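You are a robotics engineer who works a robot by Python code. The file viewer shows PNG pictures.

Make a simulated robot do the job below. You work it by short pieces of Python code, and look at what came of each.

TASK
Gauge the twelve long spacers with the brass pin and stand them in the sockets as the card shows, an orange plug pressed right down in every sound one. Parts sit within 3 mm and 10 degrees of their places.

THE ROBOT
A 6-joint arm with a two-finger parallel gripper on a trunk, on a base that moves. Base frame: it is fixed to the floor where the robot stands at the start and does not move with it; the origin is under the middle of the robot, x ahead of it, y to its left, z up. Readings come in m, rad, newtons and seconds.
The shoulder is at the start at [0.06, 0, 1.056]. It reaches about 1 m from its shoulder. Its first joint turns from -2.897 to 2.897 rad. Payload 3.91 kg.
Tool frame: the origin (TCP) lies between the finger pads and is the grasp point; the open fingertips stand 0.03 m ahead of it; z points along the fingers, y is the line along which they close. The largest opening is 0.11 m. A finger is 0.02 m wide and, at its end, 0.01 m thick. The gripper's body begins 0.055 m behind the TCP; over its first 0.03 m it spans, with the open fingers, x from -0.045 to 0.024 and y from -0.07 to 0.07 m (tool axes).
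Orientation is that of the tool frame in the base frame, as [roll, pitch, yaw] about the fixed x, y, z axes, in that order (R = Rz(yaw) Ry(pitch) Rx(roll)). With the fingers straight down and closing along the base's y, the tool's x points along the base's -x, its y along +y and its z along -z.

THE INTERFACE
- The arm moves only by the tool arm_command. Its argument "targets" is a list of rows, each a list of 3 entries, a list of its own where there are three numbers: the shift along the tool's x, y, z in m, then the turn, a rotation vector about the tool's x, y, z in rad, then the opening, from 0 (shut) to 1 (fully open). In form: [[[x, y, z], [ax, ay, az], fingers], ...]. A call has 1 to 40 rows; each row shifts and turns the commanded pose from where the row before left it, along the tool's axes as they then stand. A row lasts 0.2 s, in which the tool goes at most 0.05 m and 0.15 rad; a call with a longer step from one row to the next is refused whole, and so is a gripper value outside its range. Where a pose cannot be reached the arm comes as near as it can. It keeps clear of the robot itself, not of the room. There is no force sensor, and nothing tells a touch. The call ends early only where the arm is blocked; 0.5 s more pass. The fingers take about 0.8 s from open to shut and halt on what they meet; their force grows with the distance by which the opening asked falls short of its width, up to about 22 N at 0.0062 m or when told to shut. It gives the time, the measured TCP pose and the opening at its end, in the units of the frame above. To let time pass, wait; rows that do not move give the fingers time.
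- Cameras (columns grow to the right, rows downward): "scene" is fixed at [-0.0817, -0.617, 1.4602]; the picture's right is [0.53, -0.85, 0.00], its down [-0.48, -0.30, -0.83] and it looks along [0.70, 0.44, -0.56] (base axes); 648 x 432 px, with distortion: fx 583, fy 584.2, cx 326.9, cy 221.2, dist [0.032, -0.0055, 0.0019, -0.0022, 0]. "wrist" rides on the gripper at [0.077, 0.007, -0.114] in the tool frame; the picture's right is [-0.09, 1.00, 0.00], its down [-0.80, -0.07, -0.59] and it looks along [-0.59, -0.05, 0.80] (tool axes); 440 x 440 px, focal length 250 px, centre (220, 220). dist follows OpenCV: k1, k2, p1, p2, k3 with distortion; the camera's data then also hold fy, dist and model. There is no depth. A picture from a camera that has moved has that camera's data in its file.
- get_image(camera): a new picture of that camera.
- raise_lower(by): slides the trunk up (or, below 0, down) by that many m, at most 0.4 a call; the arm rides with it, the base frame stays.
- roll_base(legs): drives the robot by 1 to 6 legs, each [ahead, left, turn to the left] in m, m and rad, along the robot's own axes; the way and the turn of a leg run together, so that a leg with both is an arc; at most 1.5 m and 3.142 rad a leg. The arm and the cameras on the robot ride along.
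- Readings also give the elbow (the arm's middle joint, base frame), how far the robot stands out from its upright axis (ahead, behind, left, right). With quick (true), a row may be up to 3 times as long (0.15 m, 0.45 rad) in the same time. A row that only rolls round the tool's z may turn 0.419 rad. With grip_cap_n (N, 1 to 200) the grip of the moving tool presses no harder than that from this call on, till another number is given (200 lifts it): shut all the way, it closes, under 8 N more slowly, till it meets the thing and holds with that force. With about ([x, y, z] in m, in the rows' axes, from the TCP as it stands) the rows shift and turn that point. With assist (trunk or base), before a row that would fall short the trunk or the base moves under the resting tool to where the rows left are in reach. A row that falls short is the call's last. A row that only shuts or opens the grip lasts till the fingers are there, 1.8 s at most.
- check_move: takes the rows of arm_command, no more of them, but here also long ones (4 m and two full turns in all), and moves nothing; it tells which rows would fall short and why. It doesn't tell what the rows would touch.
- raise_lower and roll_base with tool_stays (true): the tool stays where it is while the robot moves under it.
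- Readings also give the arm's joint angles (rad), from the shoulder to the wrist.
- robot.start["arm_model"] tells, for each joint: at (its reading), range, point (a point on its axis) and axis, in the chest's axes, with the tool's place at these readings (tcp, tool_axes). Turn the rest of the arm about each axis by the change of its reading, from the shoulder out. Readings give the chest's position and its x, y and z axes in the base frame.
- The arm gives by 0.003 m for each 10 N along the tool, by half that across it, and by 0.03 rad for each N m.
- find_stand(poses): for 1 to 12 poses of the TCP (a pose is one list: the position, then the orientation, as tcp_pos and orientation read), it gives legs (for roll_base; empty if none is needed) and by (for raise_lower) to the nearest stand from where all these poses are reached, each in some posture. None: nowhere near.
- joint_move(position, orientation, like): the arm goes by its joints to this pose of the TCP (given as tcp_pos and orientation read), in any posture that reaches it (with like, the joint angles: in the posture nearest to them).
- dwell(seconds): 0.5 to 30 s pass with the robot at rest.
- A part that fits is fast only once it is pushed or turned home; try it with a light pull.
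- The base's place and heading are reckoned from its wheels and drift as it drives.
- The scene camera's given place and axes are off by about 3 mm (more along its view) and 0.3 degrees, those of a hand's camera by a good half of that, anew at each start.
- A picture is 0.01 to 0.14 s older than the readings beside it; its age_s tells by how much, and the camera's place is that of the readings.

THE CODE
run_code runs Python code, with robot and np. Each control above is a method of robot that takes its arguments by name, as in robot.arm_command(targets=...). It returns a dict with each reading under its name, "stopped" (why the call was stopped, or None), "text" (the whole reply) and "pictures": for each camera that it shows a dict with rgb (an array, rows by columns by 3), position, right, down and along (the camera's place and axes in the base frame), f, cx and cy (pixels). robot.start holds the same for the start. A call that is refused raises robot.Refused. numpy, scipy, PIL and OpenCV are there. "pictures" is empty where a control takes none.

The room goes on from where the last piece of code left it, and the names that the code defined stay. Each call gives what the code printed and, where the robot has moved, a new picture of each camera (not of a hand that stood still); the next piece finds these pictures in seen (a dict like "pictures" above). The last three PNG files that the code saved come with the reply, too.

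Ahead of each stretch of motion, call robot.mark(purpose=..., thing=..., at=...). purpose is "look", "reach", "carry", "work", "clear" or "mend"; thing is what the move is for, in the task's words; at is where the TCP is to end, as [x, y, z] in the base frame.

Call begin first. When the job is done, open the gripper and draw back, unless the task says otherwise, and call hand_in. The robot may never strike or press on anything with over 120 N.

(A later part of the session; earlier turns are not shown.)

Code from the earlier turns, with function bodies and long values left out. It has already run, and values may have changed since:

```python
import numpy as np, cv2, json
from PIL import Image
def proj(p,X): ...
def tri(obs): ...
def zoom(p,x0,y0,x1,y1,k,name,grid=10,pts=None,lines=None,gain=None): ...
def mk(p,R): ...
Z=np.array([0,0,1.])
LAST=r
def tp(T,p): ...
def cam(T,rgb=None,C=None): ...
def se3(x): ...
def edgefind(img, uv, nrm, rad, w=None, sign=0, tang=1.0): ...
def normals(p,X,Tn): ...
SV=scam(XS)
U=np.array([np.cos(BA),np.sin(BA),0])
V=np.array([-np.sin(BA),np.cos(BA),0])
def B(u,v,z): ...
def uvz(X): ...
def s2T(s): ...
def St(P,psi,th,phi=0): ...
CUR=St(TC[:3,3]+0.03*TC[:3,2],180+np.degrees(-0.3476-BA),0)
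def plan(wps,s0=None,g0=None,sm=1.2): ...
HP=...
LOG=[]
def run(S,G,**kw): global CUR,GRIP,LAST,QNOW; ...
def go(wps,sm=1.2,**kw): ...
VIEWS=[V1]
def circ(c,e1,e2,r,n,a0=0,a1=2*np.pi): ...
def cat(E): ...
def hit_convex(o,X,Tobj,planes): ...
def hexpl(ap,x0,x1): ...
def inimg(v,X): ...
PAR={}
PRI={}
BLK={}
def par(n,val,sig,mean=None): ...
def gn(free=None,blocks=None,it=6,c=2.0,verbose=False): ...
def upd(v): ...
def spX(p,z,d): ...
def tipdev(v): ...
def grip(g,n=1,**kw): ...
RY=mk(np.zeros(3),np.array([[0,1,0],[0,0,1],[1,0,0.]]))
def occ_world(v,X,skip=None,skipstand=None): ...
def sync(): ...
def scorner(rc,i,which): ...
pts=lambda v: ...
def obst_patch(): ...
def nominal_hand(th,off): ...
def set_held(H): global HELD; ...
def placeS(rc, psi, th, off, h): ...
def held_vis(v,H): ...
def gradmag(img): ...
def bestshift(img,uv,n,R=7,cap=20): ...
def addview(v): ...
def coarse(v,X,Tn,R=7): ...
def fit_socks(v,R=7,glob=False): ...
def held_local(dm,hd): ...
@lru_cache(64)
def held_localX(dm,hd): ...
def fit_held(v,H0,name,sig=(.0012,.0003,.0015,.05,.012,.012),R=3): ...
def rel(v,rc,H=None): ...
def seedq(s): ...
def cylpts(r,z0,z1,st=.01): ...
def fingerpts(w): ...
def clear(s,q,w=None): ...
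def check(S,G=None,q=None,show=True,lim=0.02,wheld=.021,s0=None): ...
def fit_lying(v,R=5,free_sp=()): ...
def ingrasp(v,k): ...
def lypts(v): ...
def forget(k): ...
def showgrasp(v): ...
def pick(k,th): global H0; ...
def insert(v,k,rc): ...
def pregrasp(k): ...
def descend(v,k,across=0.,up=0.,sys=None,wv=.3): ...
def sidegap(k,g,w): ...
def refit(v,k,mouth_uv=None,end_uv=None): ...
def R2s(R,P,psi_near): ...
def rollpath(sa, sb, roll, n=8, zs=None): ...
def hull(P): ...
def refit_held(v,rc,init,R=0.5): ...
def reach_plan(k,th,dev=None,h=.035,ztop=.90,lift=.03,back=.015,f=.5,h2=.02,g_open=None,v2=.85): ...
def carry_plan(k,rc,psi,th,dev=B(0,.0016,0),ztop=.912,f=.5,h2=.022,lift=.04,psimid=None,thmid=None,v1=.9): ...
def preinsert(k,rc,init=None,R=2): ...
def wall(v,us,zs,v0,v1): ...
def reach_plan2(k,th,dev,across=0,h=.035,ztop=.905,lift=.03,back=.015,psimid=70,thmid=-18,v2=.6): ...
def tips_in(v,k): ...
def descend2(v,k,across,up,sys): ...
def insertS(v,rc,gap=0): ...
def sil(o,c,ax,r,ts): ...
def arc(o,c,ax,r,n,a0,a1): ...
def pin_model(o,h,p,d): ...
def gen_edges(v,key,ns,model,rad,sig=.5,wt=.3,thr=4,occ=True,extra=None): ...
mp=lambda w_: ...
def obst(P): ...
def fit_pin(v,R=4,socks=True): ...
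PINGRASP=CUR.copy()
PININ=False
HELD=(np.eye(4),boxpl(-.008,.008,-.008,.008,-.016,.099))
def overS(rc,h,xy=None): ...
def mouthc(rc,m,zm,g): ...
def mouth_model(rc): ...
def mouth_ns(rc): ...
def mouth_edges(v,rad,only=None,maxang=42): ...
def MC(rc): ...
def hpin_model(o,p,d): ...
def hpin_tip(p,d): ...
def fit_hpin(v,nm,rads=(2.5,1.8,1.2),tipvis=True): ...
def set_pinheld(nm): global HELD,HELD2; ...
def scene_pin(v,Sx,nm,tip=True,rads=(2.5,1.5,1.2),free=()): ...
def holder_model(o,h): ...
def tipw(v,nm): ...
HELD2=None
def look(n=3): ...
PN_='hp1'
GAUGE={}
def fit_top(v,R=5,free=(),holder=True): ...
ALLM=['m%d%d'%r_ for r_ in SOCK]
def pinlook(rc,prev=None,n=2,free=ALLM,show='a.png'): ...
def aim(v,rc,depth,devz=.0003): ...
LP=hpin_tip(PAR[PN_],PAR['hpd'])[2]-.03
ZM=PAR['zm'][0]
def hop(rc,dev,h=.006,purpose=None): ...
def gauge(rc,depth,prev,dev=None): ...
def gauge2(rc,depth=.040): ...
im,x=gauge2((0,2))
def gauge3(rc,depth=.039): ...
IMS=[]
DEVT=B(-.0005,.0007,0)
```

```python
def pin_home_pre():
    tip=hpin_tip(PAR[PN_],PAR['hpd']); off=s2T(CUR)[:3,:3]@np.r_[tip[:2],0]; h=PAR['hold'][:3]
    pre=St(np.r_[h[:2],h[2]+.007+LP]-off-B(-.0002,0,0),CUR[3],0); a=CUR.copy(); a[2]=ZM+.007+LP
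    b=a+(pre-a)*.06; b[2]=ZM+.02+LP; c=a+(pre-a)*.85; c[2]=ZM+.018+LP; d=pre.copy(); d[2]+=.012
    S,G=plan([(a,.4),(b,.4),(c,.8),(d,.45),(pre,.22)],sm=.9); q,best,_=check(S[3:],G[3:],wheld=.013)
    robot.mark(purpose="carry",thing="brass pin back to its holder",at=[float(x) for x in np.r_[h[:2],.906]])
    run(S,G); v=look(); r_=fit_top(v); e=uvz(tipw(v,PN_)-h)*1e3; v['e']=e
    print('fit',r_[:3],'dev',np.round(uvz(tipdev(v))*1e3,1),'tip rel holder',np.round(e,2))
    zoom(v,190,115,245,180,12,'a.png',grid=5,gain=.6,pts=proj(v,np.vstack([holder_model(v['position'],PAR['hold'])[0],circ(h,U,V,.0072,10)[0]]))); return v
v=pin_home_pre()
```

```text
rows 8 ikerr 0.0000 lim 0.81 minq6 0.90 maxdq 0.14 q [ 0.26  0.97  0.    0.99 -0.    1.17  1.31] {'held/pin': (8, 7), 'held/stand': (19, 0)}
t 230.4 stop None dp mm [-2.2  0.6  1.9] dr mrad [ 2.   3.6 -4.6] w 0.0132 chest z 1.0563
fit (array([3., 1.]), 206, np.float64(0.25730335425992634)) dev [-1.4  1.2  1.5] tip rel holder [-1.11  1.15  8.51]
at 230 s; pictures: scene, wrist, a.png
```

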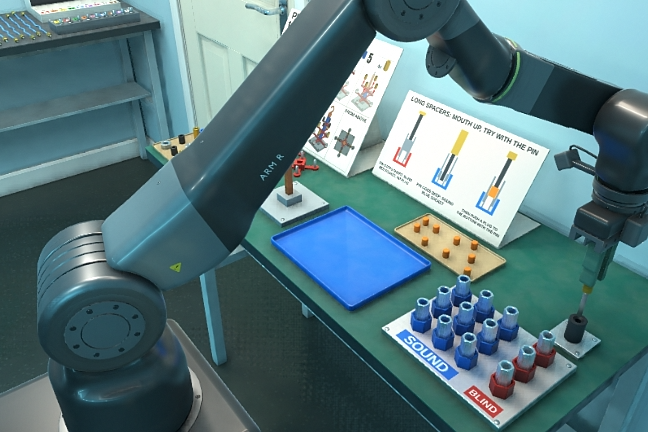

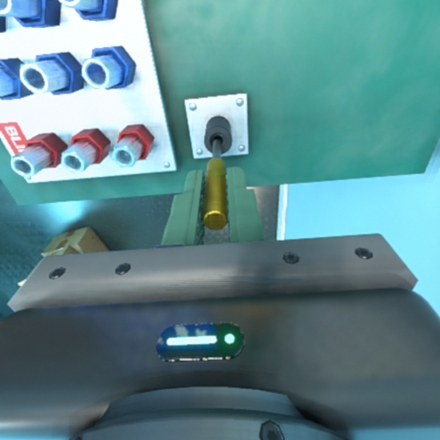

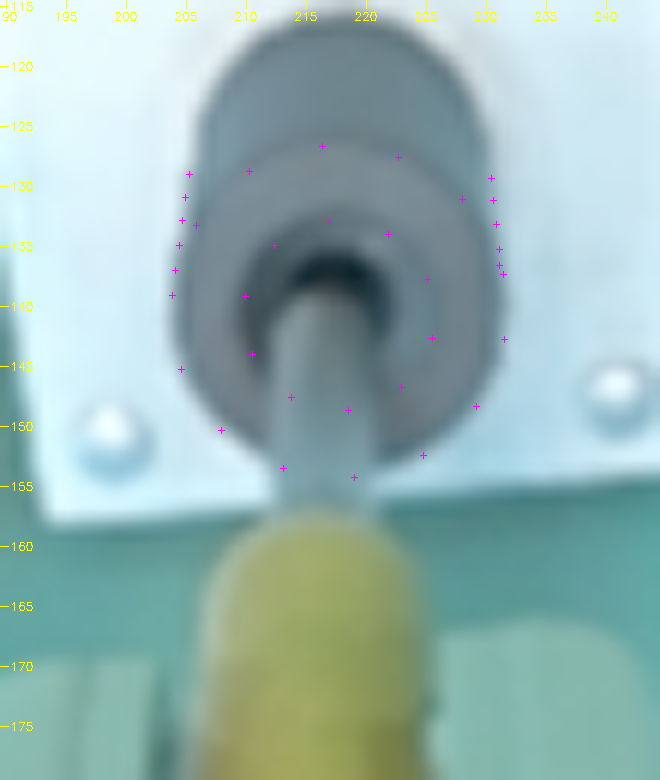

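```python
def pin_home(v,zg):
    global HELD,HELD2,PININ
    e=v['e']*1e-3; e[:2]+=.3*(np.array([-.0002,0])-uvz(tipdev(v))[:2]); s1=CUR.copy(); s1[:3]-=e[0]*U+e[1]*V; s1[2]-=.004; m=s1.copy(); m[2]-=.014; s2=s1.copy(); s2[2]=zg
    go([(s1,.1),(m,.15),(s2,.22)],sm=.8)
    w=look(2); PAR[w['id']]=PAR[v['id']].copy(); upd(w); fit_top(w,holder=False); e=uvz(tipw(w,PN_)-PAR['hold'][:3])*1e3; print('tip rel holder',e.round(2)); assert e[2]<-34,'pin not home'
    robot.mark(purpose="clear",thing="brass pin in its holder",at=[float(x) for x in s2T(CUR)[:3,3]+[0,0,.06]])
    grip(.022/.11); HELD=HELD2=None; HP.pop('held',None); PININ=True
pin_home(v,PINGRASP[2]+.0002)
par('pld',[.0058,.016],[.001,.002])
def plug_model(o,p,z,d):
    c=np.r_[p[:2],z[0]]
    return cat([sil(o,c,Z,d[0],-np.linspace(.002,d[1]-.002,4)),arc(o,c-.0003*Z,Z,d[0]-.0003,7,105,255),arc(o,c-d[1]*Z,Z,d[0]-.0002,5,-60,60)])
PLUGS=list(range(1,10))
def PC(i): return np.r_[PAR['plug%d'%i],PAR['zplug']]
def plug_edges(v,rad,which=None,maxd=.33):
    out=[]
    for i in (which or PLUGS):
        if np.linalg.norm(PC(i)-v['position'])>maxd: continue
        def vis(v,X):
            h=np.zeros(len(X),bool)
            for j in (which or PLUGS):
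                if j!=i: h|=hit_convex(v['position'],X,mk(PC(j),np.eye(3))@RY,hexpl(.007,-.017,.001))
            return ~h
        out.append(gen_edges(v,'pl%d_'%i+v['id'],['plug%d'%i,'zplug','pld'],plug_model,rad,extra=vis,thr=8))
    return np.vstack(out) if out else np.zeros((0,3))
PLV=[i for i,w_ in enumerate(VIEWS) if i not in (0,7,53,54,55,56,57) and sum(inimg(w_,PC(j)[None])[0] and not occ_world(w_,PC(j)[None])[0] and np.linalg.norm(PC(j)-w_['position'])<.33 for j in PLUGS)>=3 and any(k.endswith('_'+w_['id']) for k in BLK)]
print(PLV)
for rad in (3,2,1.3):
    for i in PLV: plug_edges(VIEWS[i],rad)
    sd,rs=gn(['pld','zplug']+['plug%d'%i for i in PLUGS]+[VIEWS[i]['id'] for i in PLV],it=3); sync()
print(PAR['pld']*1e3,PAR['zplug'],[np.round(uvz(PC(i))[:2],4) for i in PLUGS])
w_=VIEWS[41]; zoom(w_,270,130,420,250,7,'a.png',pts=proj(w_,plug_edges(w_,1.3))); w_=VIEWS[1]; zoom(w_,0,15,170,200,5,'b.png',pts=proj(w_,plug_edges(w_,1.3)))
```

```text
t 232.1 stop None dp mm [-1.5 -0.2 -0.7] dr mrad [ 2.   3.6 -4.6] w 0.0132 chest z 1.0563
tip rel holder [ -1.02   0.57 -34.75]
t 232.9 stop None dp mm [-1.4 -0.4 -0.6] dr mrad [ 2.   3.6 -4.6] w 0.0226 chest z 1.0563
[1, 2, 3, 39]
[ 5.9453 14.6325] [0.8184] [array([0.8709, 0.0361]), array([0.8417, 0.0309]), array([0.8682, 0.0053]), array([ 0.8217, -0.0102]), array([ 0.8707, -0.0453]), array([ 0.8256, -0.0603]), array([ 0.8858, -0.0749]), array([ 0.8507, -0.0988]), array([ 0.8155, -0.1198])]
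at 233 s; pictures: scene, wrist, a.png, b.png
```

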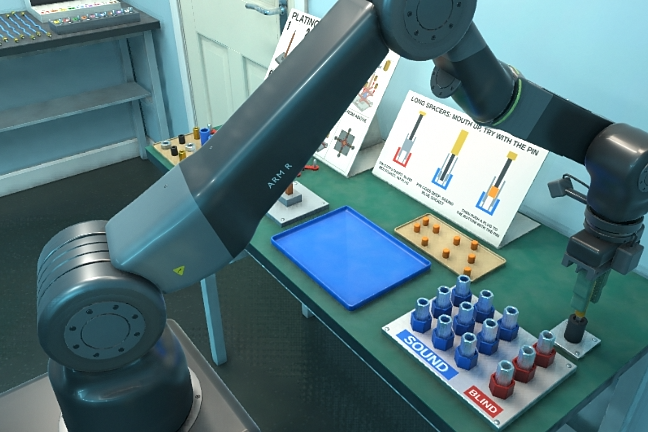

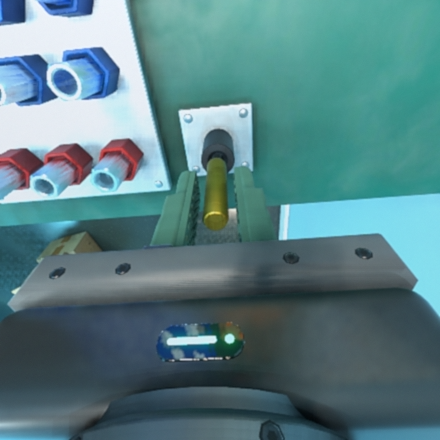

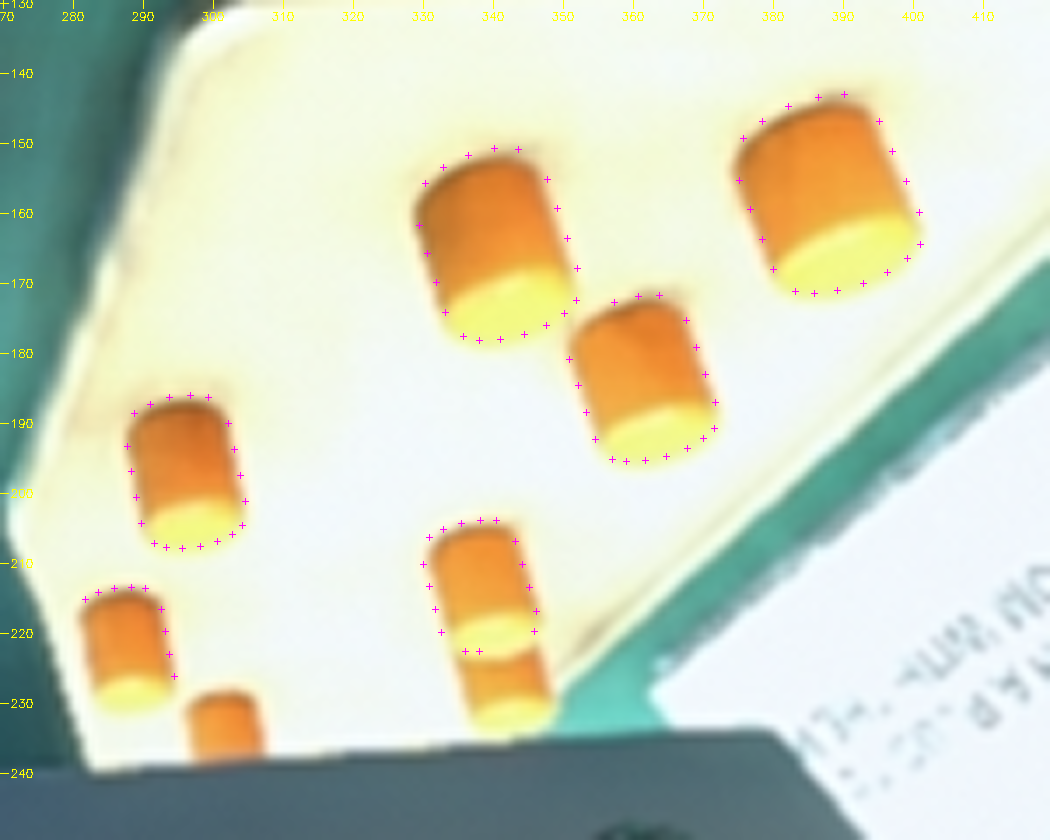

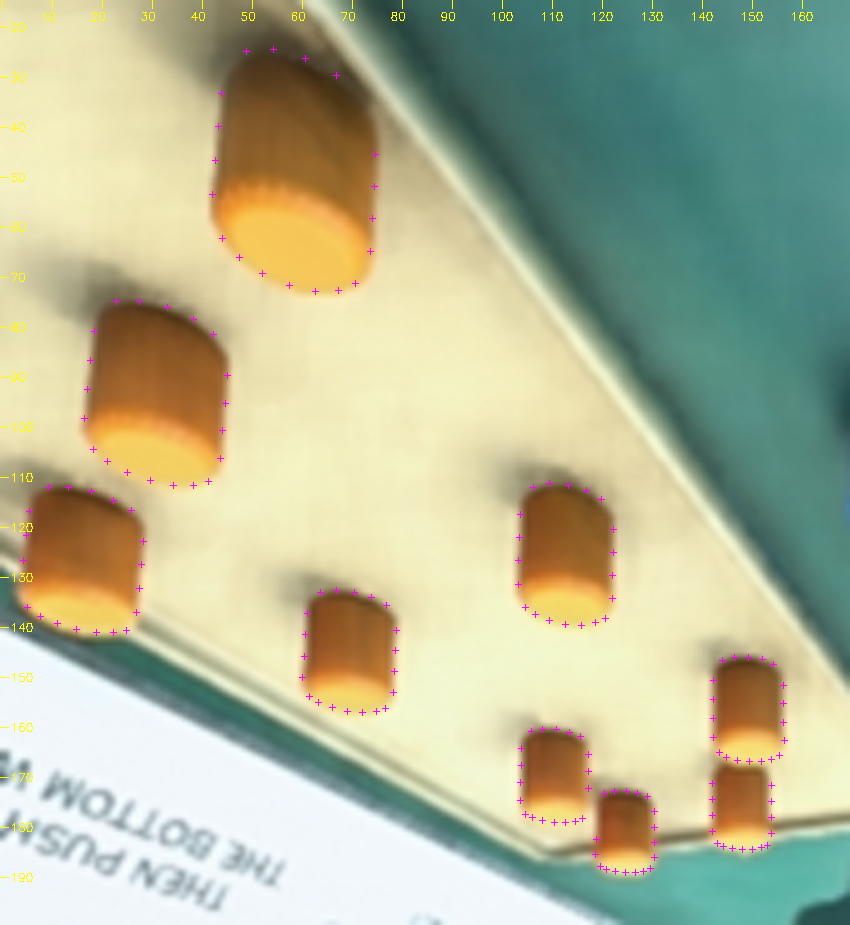

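```python
ZG=PAR['zplug'][0]-.0065; DEVG=B(-.0005,.0006,0)
def plug_pre(i,first=False):
    g=St(np.r_[PC(i)[:2],ZG]-DEVG,90,0); pre=g.copy(); pre[2]=PAR['zplug'][0]+.012
    a=CUR.copy(); a[2]=.93 if first else ZM+.016
    b=a+(pre-a)*.12; b[2]=a[2]+.012; c=a+(pre-a)*.85; c[2]=.87; d=pre.copy(); d[2]+=.015
    S,G=plan([(a,.45),(b,.5),(c,.9),(d,.6),(pre,.3)],sm=1.0); q,best,_=check(S[2:],G[2:],show=first)
    assert min(b_ for k_,b_ in best.items() if not(first and k_=='fing/pin'))>.006,best
    robot.mark(purpose="reach",thing="orange plug",at=[float(x) for x in s2T(g)[:3,3]])
    run(S,G); v=look(2); fit_plugs(v,i); return v
def fit_plugs(v,i,R=5):
    Xs=[];Ts=[]
    for j in PLUGS:
        X,Tn=plug_model(v['position'],PAR['plug%d'%j],PAR['zplug'],PAR['pld']); k=inimg(v,X)&~occ_world(v,X); Xs.append(X[k]);Ts.append(Tn[k])
    sh=coarse(v,np.vstack(Xs),np.vstack(Ts),R)
    for n_,rad in enumerate((2.5,1.8,1.2)):
        P=plug_edges(v,rad); sd,rs=gn([v['id']]+(['plug%d'%j for j in PLUGS] if n_ else []),it=3); upd(v)
    r=rs.get('pl%d_'%i+v['id'],np.array([9.])); T=v['T']@se3(PAR[v['id']]); v['e']=uvz(tp(T,[0,0,.03])[0]-PC(i))*1e3; v['P']=P; v['q']=(len(r),np.median(np.abs(r))*.5)
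    print('plug',i,'shift',sh[0],'n',len(r),'med %.2f'%v['q'][1],'dev',np.round(uvz(tipdev(v))*1e3,1),'tips rel plug top',v['e'].round(2))
v=plug_pre(9,True); zoom(v,170,20,340,200,6,'a.png',pts=proj(v,v['P']))
```

```text
rows 10 ikerr 0.0000 lim 0.81 minq6 0.89 maxdq 0.08 q [-0.06  1.    0.    1.24 -0.    0.89  1.63] {'fing/pin': (3, 0), 'fing/plugs': (11, 9)}
t 235.8 stop None dp mm [-0.2 -0.9  0.6] dr mrad [ 2.   3.6 -4.6] w 0.0226 chest z 1.0566
plug 9 shift [-0.5  2. ] n 20 med 0.26 dev [ 0.2  0.8 -0.5] tips rel plug top [ 0.64  0.15 11.54]
at 236 s; pictures: scene, wrist, a.png
```

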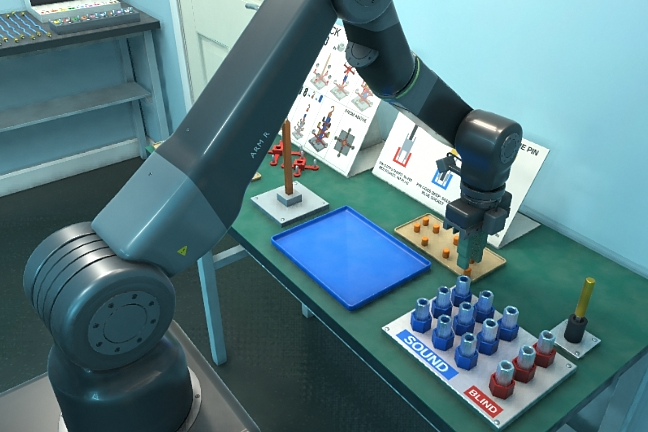

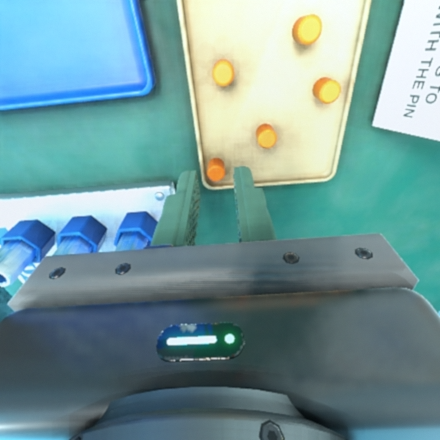

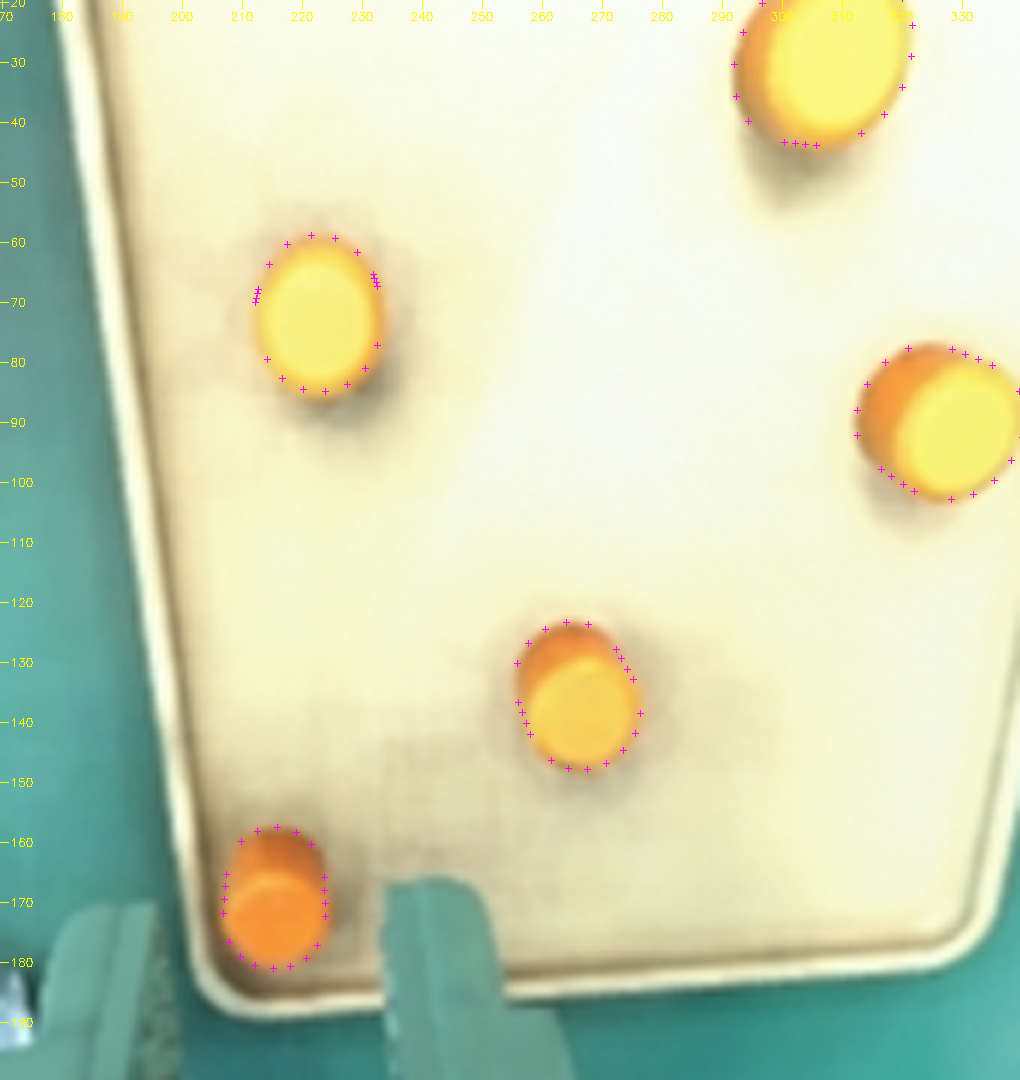

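```python
X,e=tri([(SV,394.6,229.2),(VIEWS[16],91,146.5)]); print('rim',uvz(X),e)
X2,e=tri([(SV,470,280),(v,205.5,185.5)]); print('rim',uvz(X2),e)
assert X[2]<.8095
def plug_down(v,i):
    e=v['e']*1e-3; e[:2]+=.4*(uvz(DEVG)[:2]-uvz(tipdev(v))[:2]); g=CUR.copy(); g[:3]-=e[0]*U+e[1]*V; g[2]=ZG-.3*tipdev(v)[2]; m=g.copy(); m[2]+=.012
    go([(m,.15),(g,.17)],sm=.8); w=look(2); PAR[w['id']]=PAR[v['id']].copy(); upd(w); fit_plugs(w,i); return w
w=plug_down(v,9); zoom(w,185,150,250,215,12,'a.png',pts=proj(w,w['P']),grid=5)
```

```text
rim [0.8062 0.0542 0.8086] [np.float64(0.00010119169005431249), np.float64(0.00010119169005428785)]
rim [ 0.8068 -0.135   0.8065] [np.float64(0.0005927928270970478), np.float64(0.0005927928270970613)]
t 237.0 stop None dp mm [-1.3 -0.1  1.3] dr mrad [ 2.   3.6 -4.6] w 0.0226 chest z 1.0566
plug 9 shift [-1.   0.5] n 20 med 0.33 dev [0.5 1.3 0.8] tips rel plug top [ 0.55  0.61 -5.56]
at 237 s; pictures: scene, wrist, a.png
```

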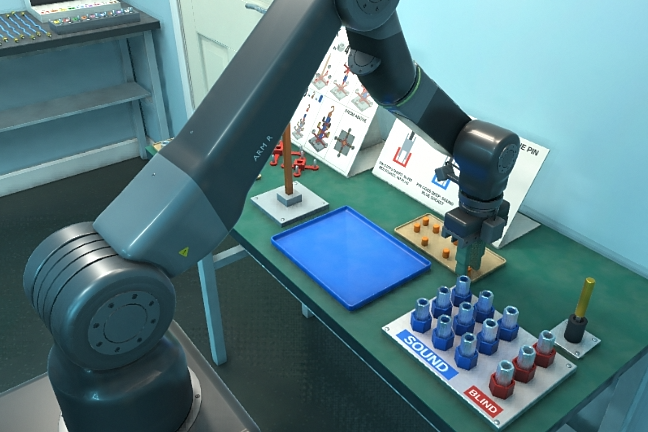

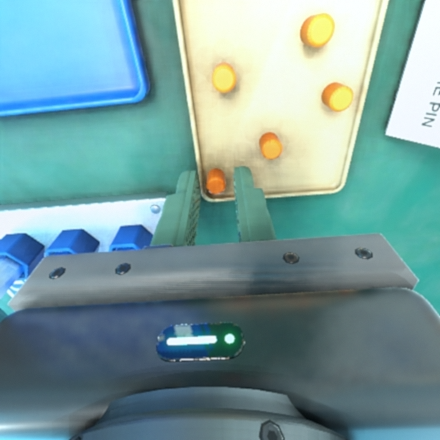

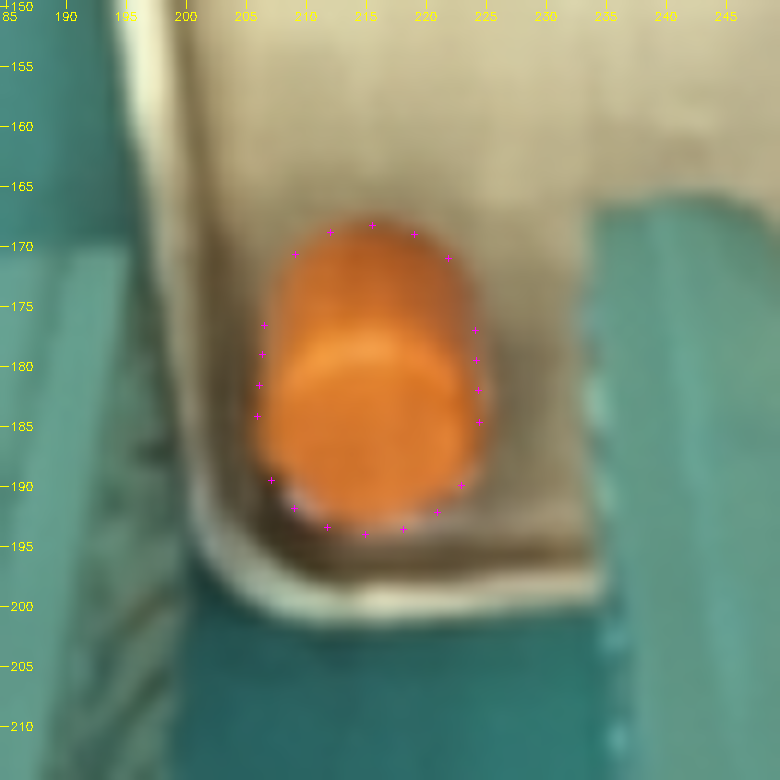

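```python
def reset_mouths(sig=.00035):
    for k in [k for k in BLK if k[:2]=='mo']: BLK.pop(k)
    for n in ALLM: PRI[n]=(PAR[n].copy(),np.full(2,sig))
reset_mouths()
PLUGGED={}
def hplug_model(o,p,d):
    ax=np.array([p[3],p[4],1.]); ax/=np.linalg.norm(ax); top=p[:3]
    return cat([sil(o,top,ax,d[0],np.linspace(.008,d[1]-.0015,3)),arc(o,top+ax*.0003,ax,d[0]-.0003,7,125,235),arc(o,top+ax*d[1],ax,d[0]-.0002,9,-70,70)])
def hplug_bot(p): ax=np.array([p[3],p[4],1.]); ax/=np.linalg.norm(ax); return p[:3]+ax*PAR['pld'][1]
ORW=np.array([1,-.2,-.8])
def fit_hplug(v,nm):
    global HELD
    pc=cam(np.eye(4)); pos=pc['position']
    for rad in (2.5,1.8,1.2):
        X,Tn=hplug_model(pos,PAR[nm],PAR['pld']); uv,n=normals(pc,X,Tn); o,st=edgefind(v['f32'],uv,n,rad,w=ORW); I=np.where(st>4)[0]; q=(uv+o[:,None]*n)[I]; n=n[I]
        sd,rs=gn([nm],{'h':([nm],lambda p:((proj(pc,hplug_model(pos,p,PAR['pld'])[0][I])-q)*n).sum(1)/.4,.5)},it=4)
    p=PAR[nm]; HELD=(mk(p[:3],np.eye(3)),[((np.cos(a),np.sin(a),0),.0068) for a in np.arange(8)*np.pi/4]+[((0,0,1),.0155),((0,0,-1),.0005)]); v['held']=HELD
    return proj(pc,hplug_model(pos,PAR[nm],PAR['pld'])[0]),np.median(np.abs(rs['h']))*.4,len(I)
def plug_carry(w,i,rc,gap=.004):
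    global HP_
    T=w['T']@se3(PAR[w['id']]); top=tp(np.linalg.inv(T),PC(i))[0]; top[1]=0; top[2]=.6*top[2]+.4*(.03-.0062)
    grip(0.0); assert .0105<LAST['width']<.0135,'width'; PLUGS.remove(i)
    HP_='hpl%d_%d'%(i,len(VIEWS)); par(HP_,[*top,0,0],[.001,.0003,.0004,.02,.01]); prot=top[2]+PAR['pld'][1]-.03
    HP['held']=cylpts(.006,top[2],top[2]+.015,.004)
    off=s2T(CUR)[:3,:3]@np.r_[top[:2],0]; pre=St(np.r_[MC(rc)[:2],ZM+gap+prot]-off-DEVT,90,0)
    a=CUR.copy(); a[2]+=.03; b=a+(pre-a)*.12; b[2]=ZM+.03; c=a+(pre-a)*.9; c[2]=ZM+.033; d=pre.copy(); d[2]+=.01
    S,G=plan([(a,.45),(b,.7),(c,.8),(d,.4),(pre,.2)],sm=1.0); q,best,_=check(S[2:-3],G[2:-3],wheld=.012,show=False); assert min(best.values())>.008,best
    robot.mark(purpose="carry",thing="orange plug into a sound spacer",at=[float(x) for x in np.r_[MC(rc)[:2],ZM+.0315]])
    run(S,G); return pluglook(rc)
def pluglook(rc,prev=None,refit=True):
    v=look(2); v['nomouth']=tuple(k for k in PLUGGED if PLUGGED[k]=='proud')
    if prev is not None: PAR[v['id']]=PAR[prev['id']].copy(); upd(v)
    hp,med,n=fit_hplug(v,HP_); r_=fit_top(v,free=ALLM,holder=False)
    v['e']=uvz(tp(v['T']@se3(PAR[v['id']]),hplug_bot(PAR[HP_]))[0]-MC(rc))*1e3
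    print(rc,'plug in hand',np.round(PAR[HP_]*1e3,1),'%.2f'%med,n,'fit',r_[0],r_[1],'%.2f'%r_[2],'dev',np.round(uvz(tipdev(v))*1e3,1),'bottom rel mouth',v['e'].round(2))
    v['im']=np.hstack([zoom(v,190,145,240,205,9,None,grid=0,pts=np.vstack([hp,proj(v,mouth_model(rc)(None,*[PAR[n] for n in mouth_ns(rc)])[0])])),zoom(v,190,145,240,205,9,None,grid=0)]); Image.fromarray(v['im']).save('a.png'); return v
DEVT=B(-.0003,.0007,0); rc=(0,2)
v=plug_carry(w,9,rc)
```

```text
t 237.7 stop None dp mm [-0.8  1.7  2.2] dr mrad [ 2.   4.6 -4.6] w 0.0112 chest z 1.0566
t 240.4 stop None dp mm [-1.1  0.   1.2] dr mrad [ 2.   4.6 -4.6] w 0.0112 chest z 1.057
(0, 2) plug in hand [ -0.5  -0.   24.4 -20.8  -2.2] 0.30 22 fit [-2.5  0.5] 284 0.22 dev [1.1 0.9 0.5] bottom rel mouth [1.34 0.01 4.34]
at 240 s; pictures: scene, wrist, a.png
```

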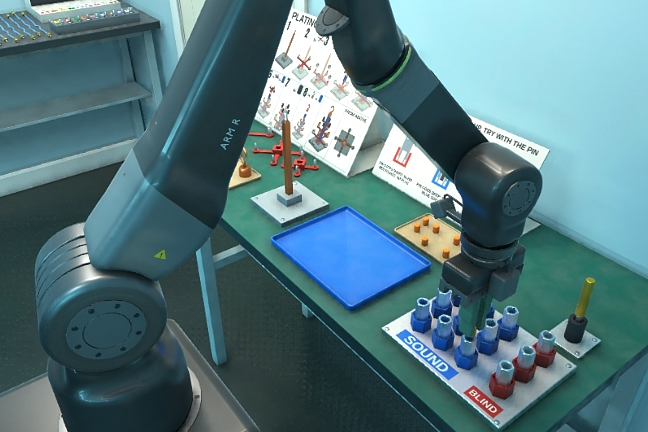

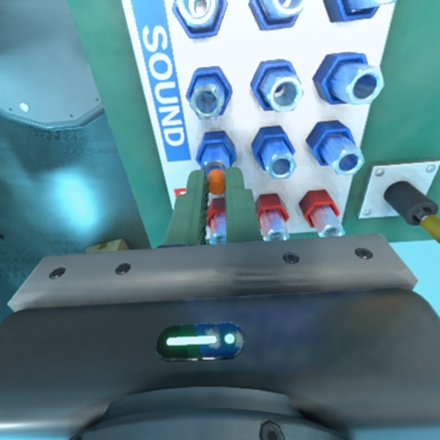

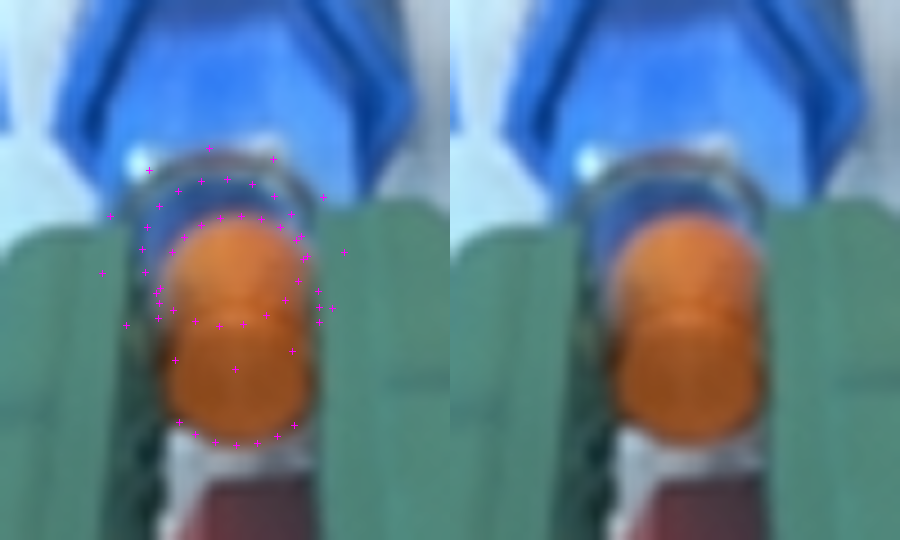

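```python
import inspect
print(PAR[HP_], PAR['pld'], PLUGGED, HP.keys())
Image.fromarray(v['im']).save('a.png')
zoom(v,0,0,440,440,2,'b.png',grid=50)
```

```text
[-0.0005 -0.      0.0244 -0.0208 -0.0022] [0.0059 0.0146] {} dict_keys(['body', 'back', 'cam', 'neck', 'held'])
at 240 s; pictures: a.png, b.png
```

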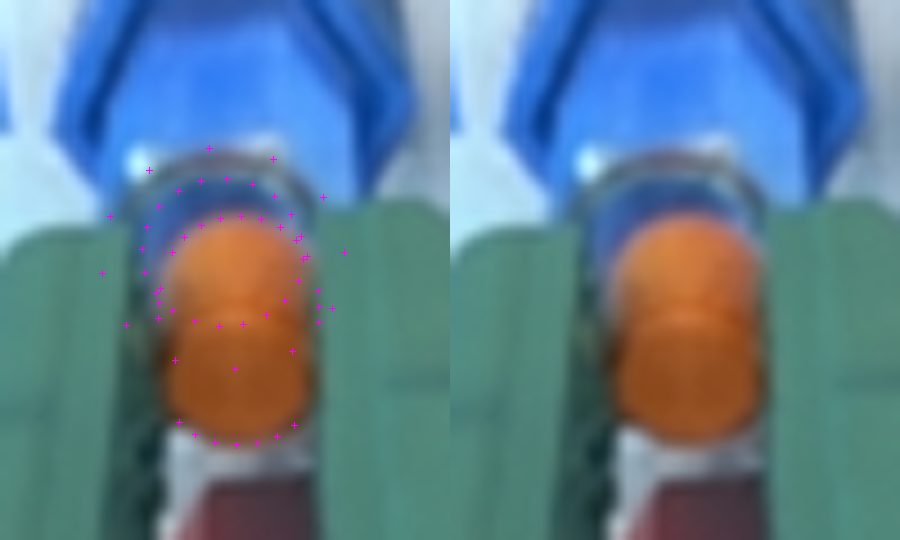

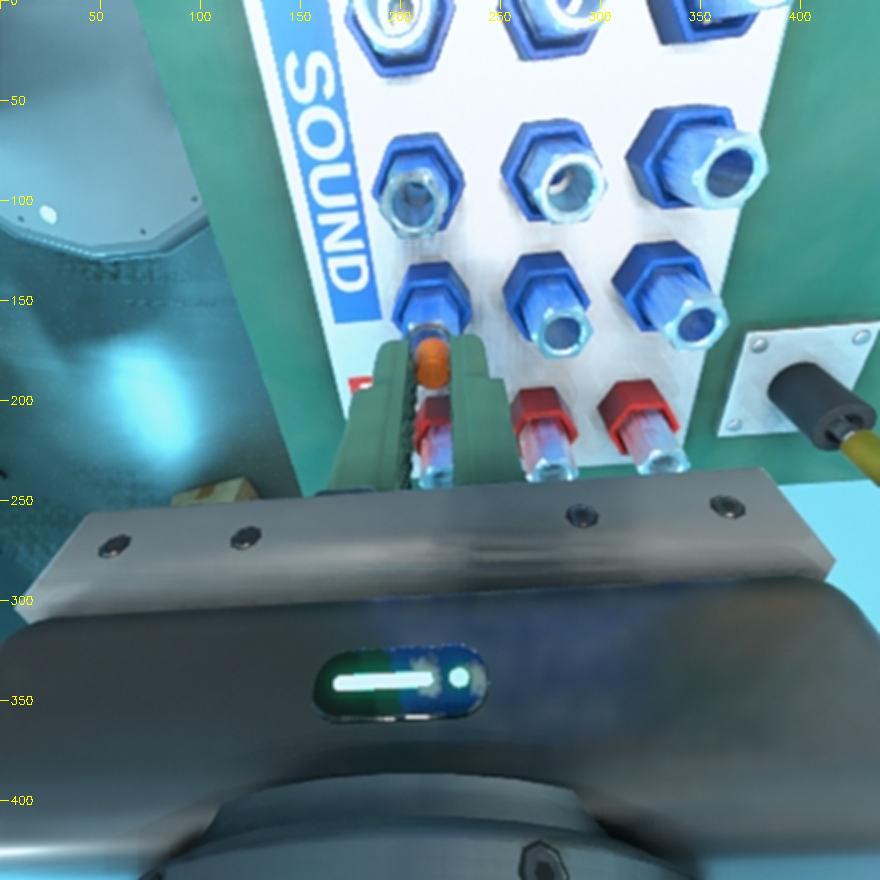

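```python
def plug_in(v,rc,gapz=.0018):
    e=v['e']*1e-3; e[:2]+=.3*(uvz(DEVT)[:2]-uvz(tipdev(v))[:2]); s1=CUR.copy(); s1[:3]-=e[0]*U+e[1]*V; s1[2]-=max(0,e[2]-.001)*.6
    s2=s1.copy(); s2[2]=PAR['zm'][0]+gapz-.5*tipdev(v)[2]
    go([(s1,.08),(s2,.1)],sm=.8); w=look(2); w['nomouth']=tuple(k for k in PLUGGED if PLUGGED[k]=='proud')+(rc,)
    PAR[w['id']]=PAR[v['id']].copy(); upd(w); old=PAR[HP_].copy(); r_=fit_top(w,holder=False)
    w['e']=uvz(tp(w['T']@se3(PAR[w['id']]),hplug_bot(PAR[HP_]))[0]-MC(rc))*1e3
    pc=cam(np.eye(4)); hp=proj(pc,hplug_model(pc['position'],PAR[HP_],PAR['pld'])[0])
    print(rc,'fit',r_[0],r_[1],'%.2f'%r_[2],'dev',np.round(uvz(tipdev(w))*1e3,1),'bottom rel mouth',w['e'].round(2))
    w['im']=np.hstack([zoom(w,190,145,240,205,9,None,grid=0,pts=np.vstack([hp,proj(w,mouth_model(rc)(None,*[PAR[n] for n in mouth_ns(rc)])[0])])),zoom(w,190,145,240,205,9,None,grid=0)]); Image.fromarray(w['im']).save('a.png'); return w
rc=(0,2); w=plug_in(v,rc)
```

```text
t 241.6 stop None dp mm [-1.6  1.2  3.9] dr mrad [ 2.   4.6 -4.6] w 0.0112 chest z 1.057
(0, 2) fit [0. 0.] 274 0.23 dev [0.7 1.5 1. ] bottom rel mouth [ 0.05  0.69 -6.47]
at 242 s; pictures: scene, wrist, a.png
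```

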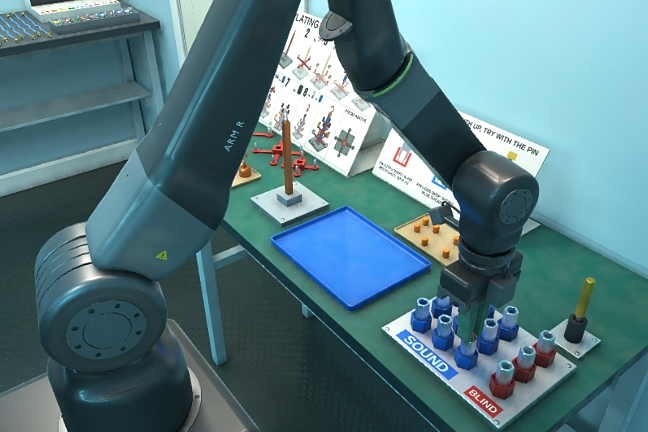

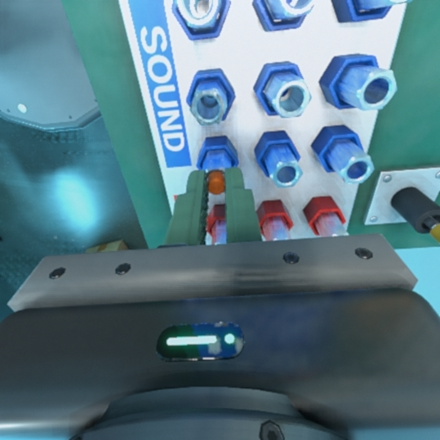

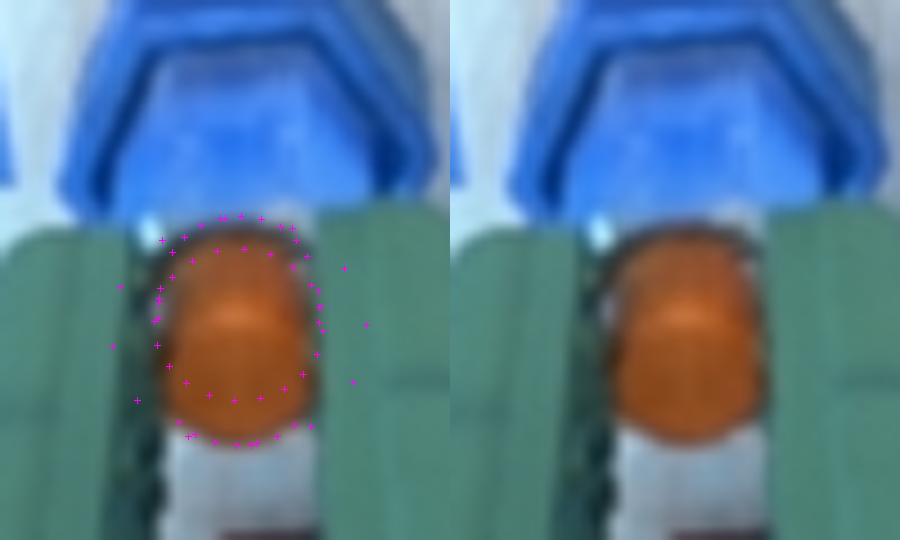

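```python
for L in LOG[-14:]:
    print(np.round(L[0],4), np.round(uvz(L[1][:3,3]-s2T(L[0])[:3,3])*1e3,1), L[2], L[3])
Image.fromarray(np.hstack([zoom(y,185,135,245,205,8,None,grid=0,gain=.8) for y in (v,w)])).save('a.png')
```

```text
[ 0.561  -0.3806  0.9369 90.      0.      0.    ] [-0.7 -1.   0.7] 0.0132 219.0
[ 0.5619 -0.3795  0.8919 90.      0.      0.    ] [-1.2 -0.8  1.9] 0.0132 220.5
[ 0.604  -0.3971  0.9369 90.      0.      0.    ] [-1.3  0.6  1.5] 0.0132 222.4
[ 0.6039 -0.3969  0.8919 90.      0.      0.    ] [-2.5  1.3  1.7] 0.0132 223.9
[ 0.6458 -0.4125  0.9369 90.      0.      0.    ] [-1.3  1.2  2.1] 0.0132 226.0
[ 0.646  -0.4124  0.8919 90.      0.      0.    ] [-1.3 -1.   1.6] 0.0132 227.7
[ 0.67   -0.5843  0.9194 90.      0.      0.    ] [-2.2  0.6  1.9] 0.0132 230.4
[ 0.6704 -0.5853  0.8768 90.      0.      0.    ] [-1.5 -0.2 -0.7] 0.0132 232.1
[ 0.6704 -0.5853  0.8768 90.      0.      0.    ] [-1.4 -0.4 -0.6] 0.0226 232.9
[ 0.7259 -0.3916  0.8304 90.      0.      0.    ] [-0.2 -0.9  0.6] 0.0226 235.8
[ 0.7256 -0.3915  0.8121 90.      0.      0.    ] [-1.3 -0.1  1.3] 0.0226 237.0
[ 0.7256 -0.3915  0.8121 90.      0.      0.    ] [-0.8  1.7  2.2] 0.0112 237.7
[ 0.5289 -0.465   0.8741 90.      0.      0.    ] [-1.1  0.   1.2] 0.0112 240.4
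[ 0.5281 -0.4647  0.8628 90.      0.      0.    ] [-1.6  1.2  3.9] 0.0112 241.6
at 242 s; pictures: a.png
```

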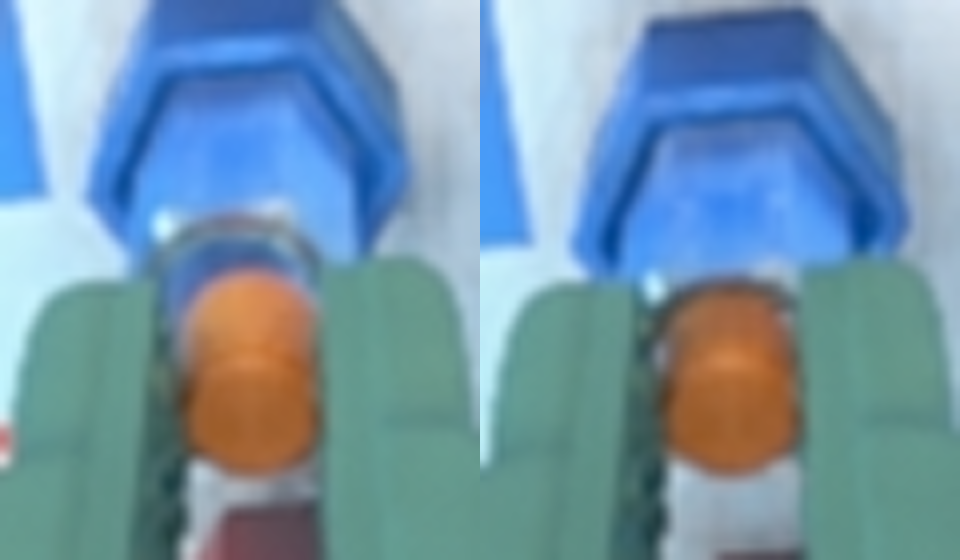

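```python
def plug_rel(rc):
    global HELD
    robot.mark(purpose="clear",thing="orange plug in its spacer",at=[float(x) for x in s2T(CUR)[:3,3]+[0,0,.02]])
    grip(.022/.11); HELD=None; HP.pop('held',None); PLUGGED[rc]='proud'
plug_rel(rc); x=look(2)
Image.fromarray(np.hstack([zoom(y,185,135,245,205,8,None,grid=0,gain=.8) for y in (w,x)])).save('a.png')
```

```text
t 242.3 stop None dp mm [-1.7  1.2  4.2] dr mrad [ 3.   6.6 -3.6] w 0.0224 chest z 1.057
at 242 s; pictures: scene, wrist, a.png
```

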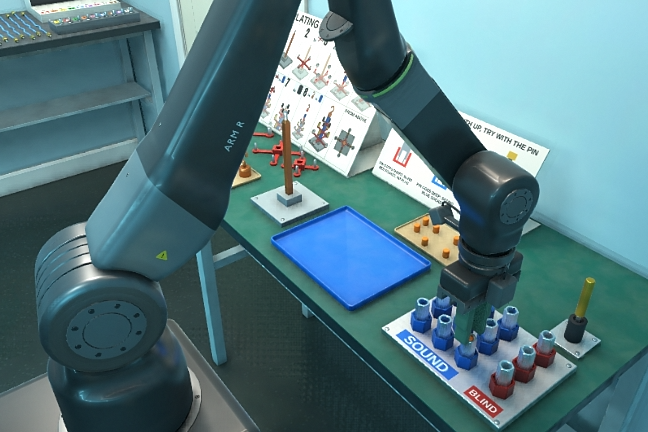

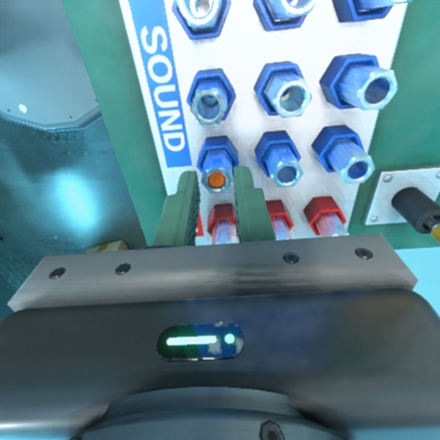

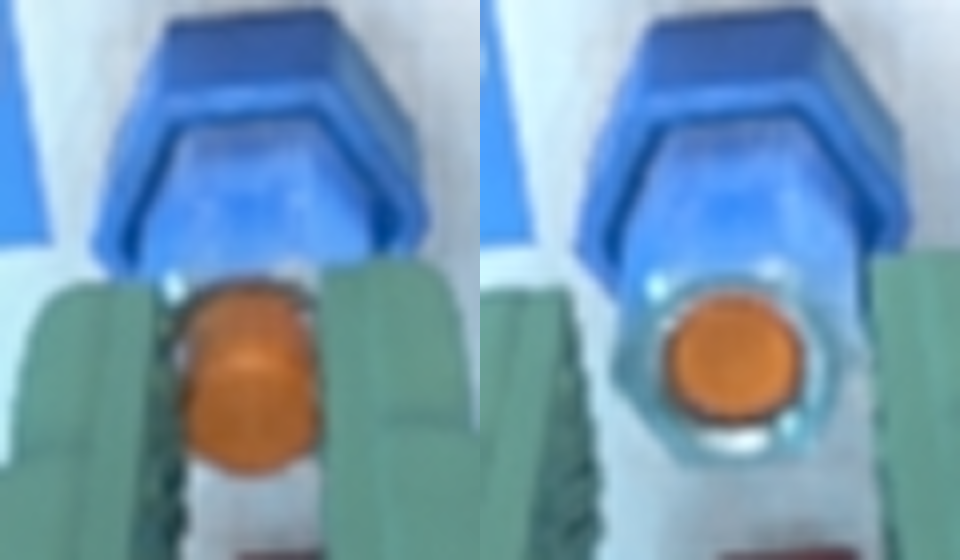

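```python
print(PLUGS,[np.round(uvz(PC(i)),3) for i in PLUGS])
v=plug_pre(8)
def showp(v,i):
    c=proj(v,PC(i)[None])[0]
    X=np.vstack([plug_model(v['position'],PAR['plug%d'%j],PAR['zplug'],PAR['pld'])[0] for j in PLUGS])
    Image.fromarray(np.hstack([zoom(v,170,115,260,215,5,None,grid=0,pts=proj(v,X)[::2]),zoom(v,170,115,260,215,5,None,grid=0)])).save('a.png')
showp(v,8)
```

```text
[1, 2, 3, 4, 5, 6, 7, 8] [array([0.871, 0.036, 0.818]), array([0.842, 0.03 , 0.818]), array([0.868, 0.005, 0.818]), array([ 0.822, -0.01 ,  0.818]), array([ 0.871, -0.045,  0.818]), array([ 0.826, -0.06 ,  0.818]), array([ 0.886, -0.075,  0.818]), array([ 0.851, -0.099,  0.818])]
t 245.4 stop None dp mm [-3.7  0.1  1.6] dr mrad [ 3.   6.6 -3.6] w 0.0224 chest z 1.0564
plug 8 shift [3. 3.] n 20 med 0.23 dev [-1.7  1.9  0.5] tips rel plug top [-1.21  1.33 12.48]
at 245 s; pictures: scene, wrist, a.png
```

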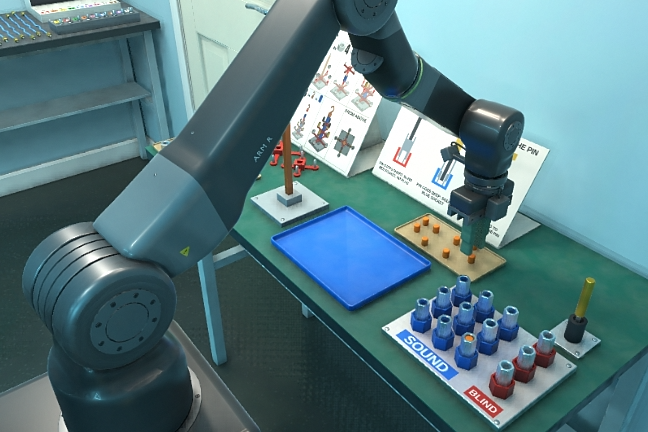

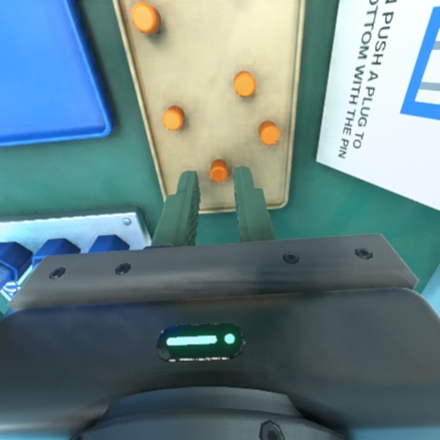

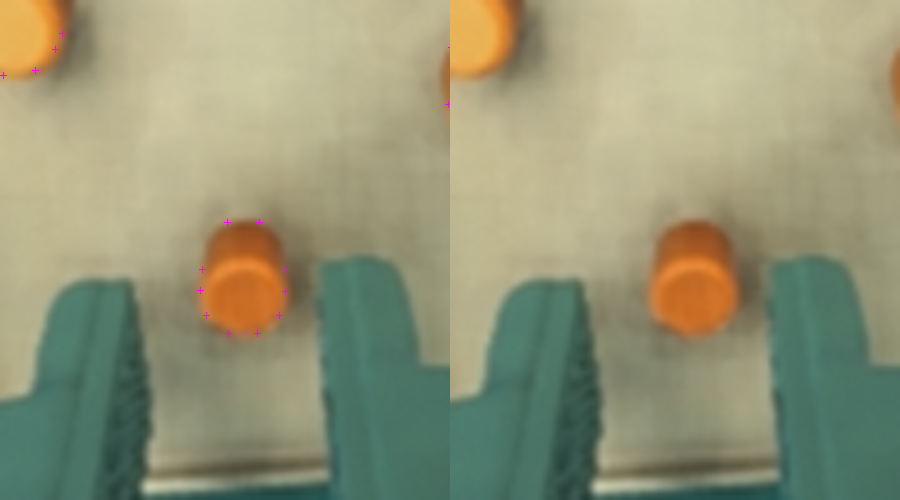

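```python
w=plug_down(v,8); assert np.abs(w['e'][:2]).max()<2.5 and -8.5<w['e'][2]<-4.5
rc=(0,1); v=plug_carry(w,8,rc)
```

```text
t 246.5 stop None dp mm [-1.2 -1.   2.3] dr mrad [ 3.   6.6 -3.6] w 0.0224 chest z 1.0564
plug 8 shift [-2.5 -2.5] n 20 med 0.19 dev [-0.6  0.7  1.8] tips rel plug top [ 0.66 -0.64 -4.82]
t 247.3 stop None dp mm [-2.5 -0.7  2.1] dr mrad [ 3.   6.6 -3.6] w 0.0111 chest z 1.0564
t 250.2 stop None dp mm [-1.5 -2.8  1.6] dr mrad [ 3.   6.6 -3.6] w 0.0111 chest z 1.0563
(0, 1) plug in hand [  0.9  -0.   24.8 -10.   -2.5] 0.14 22 fit [-0.5 -1. ] 276 0.29 dev [ 0.2 -0.8 -0.7] bottom rel mouth [ 0.43 -1.34  3.12]
at 250 s; pictures: scene, wrist, a.png
```

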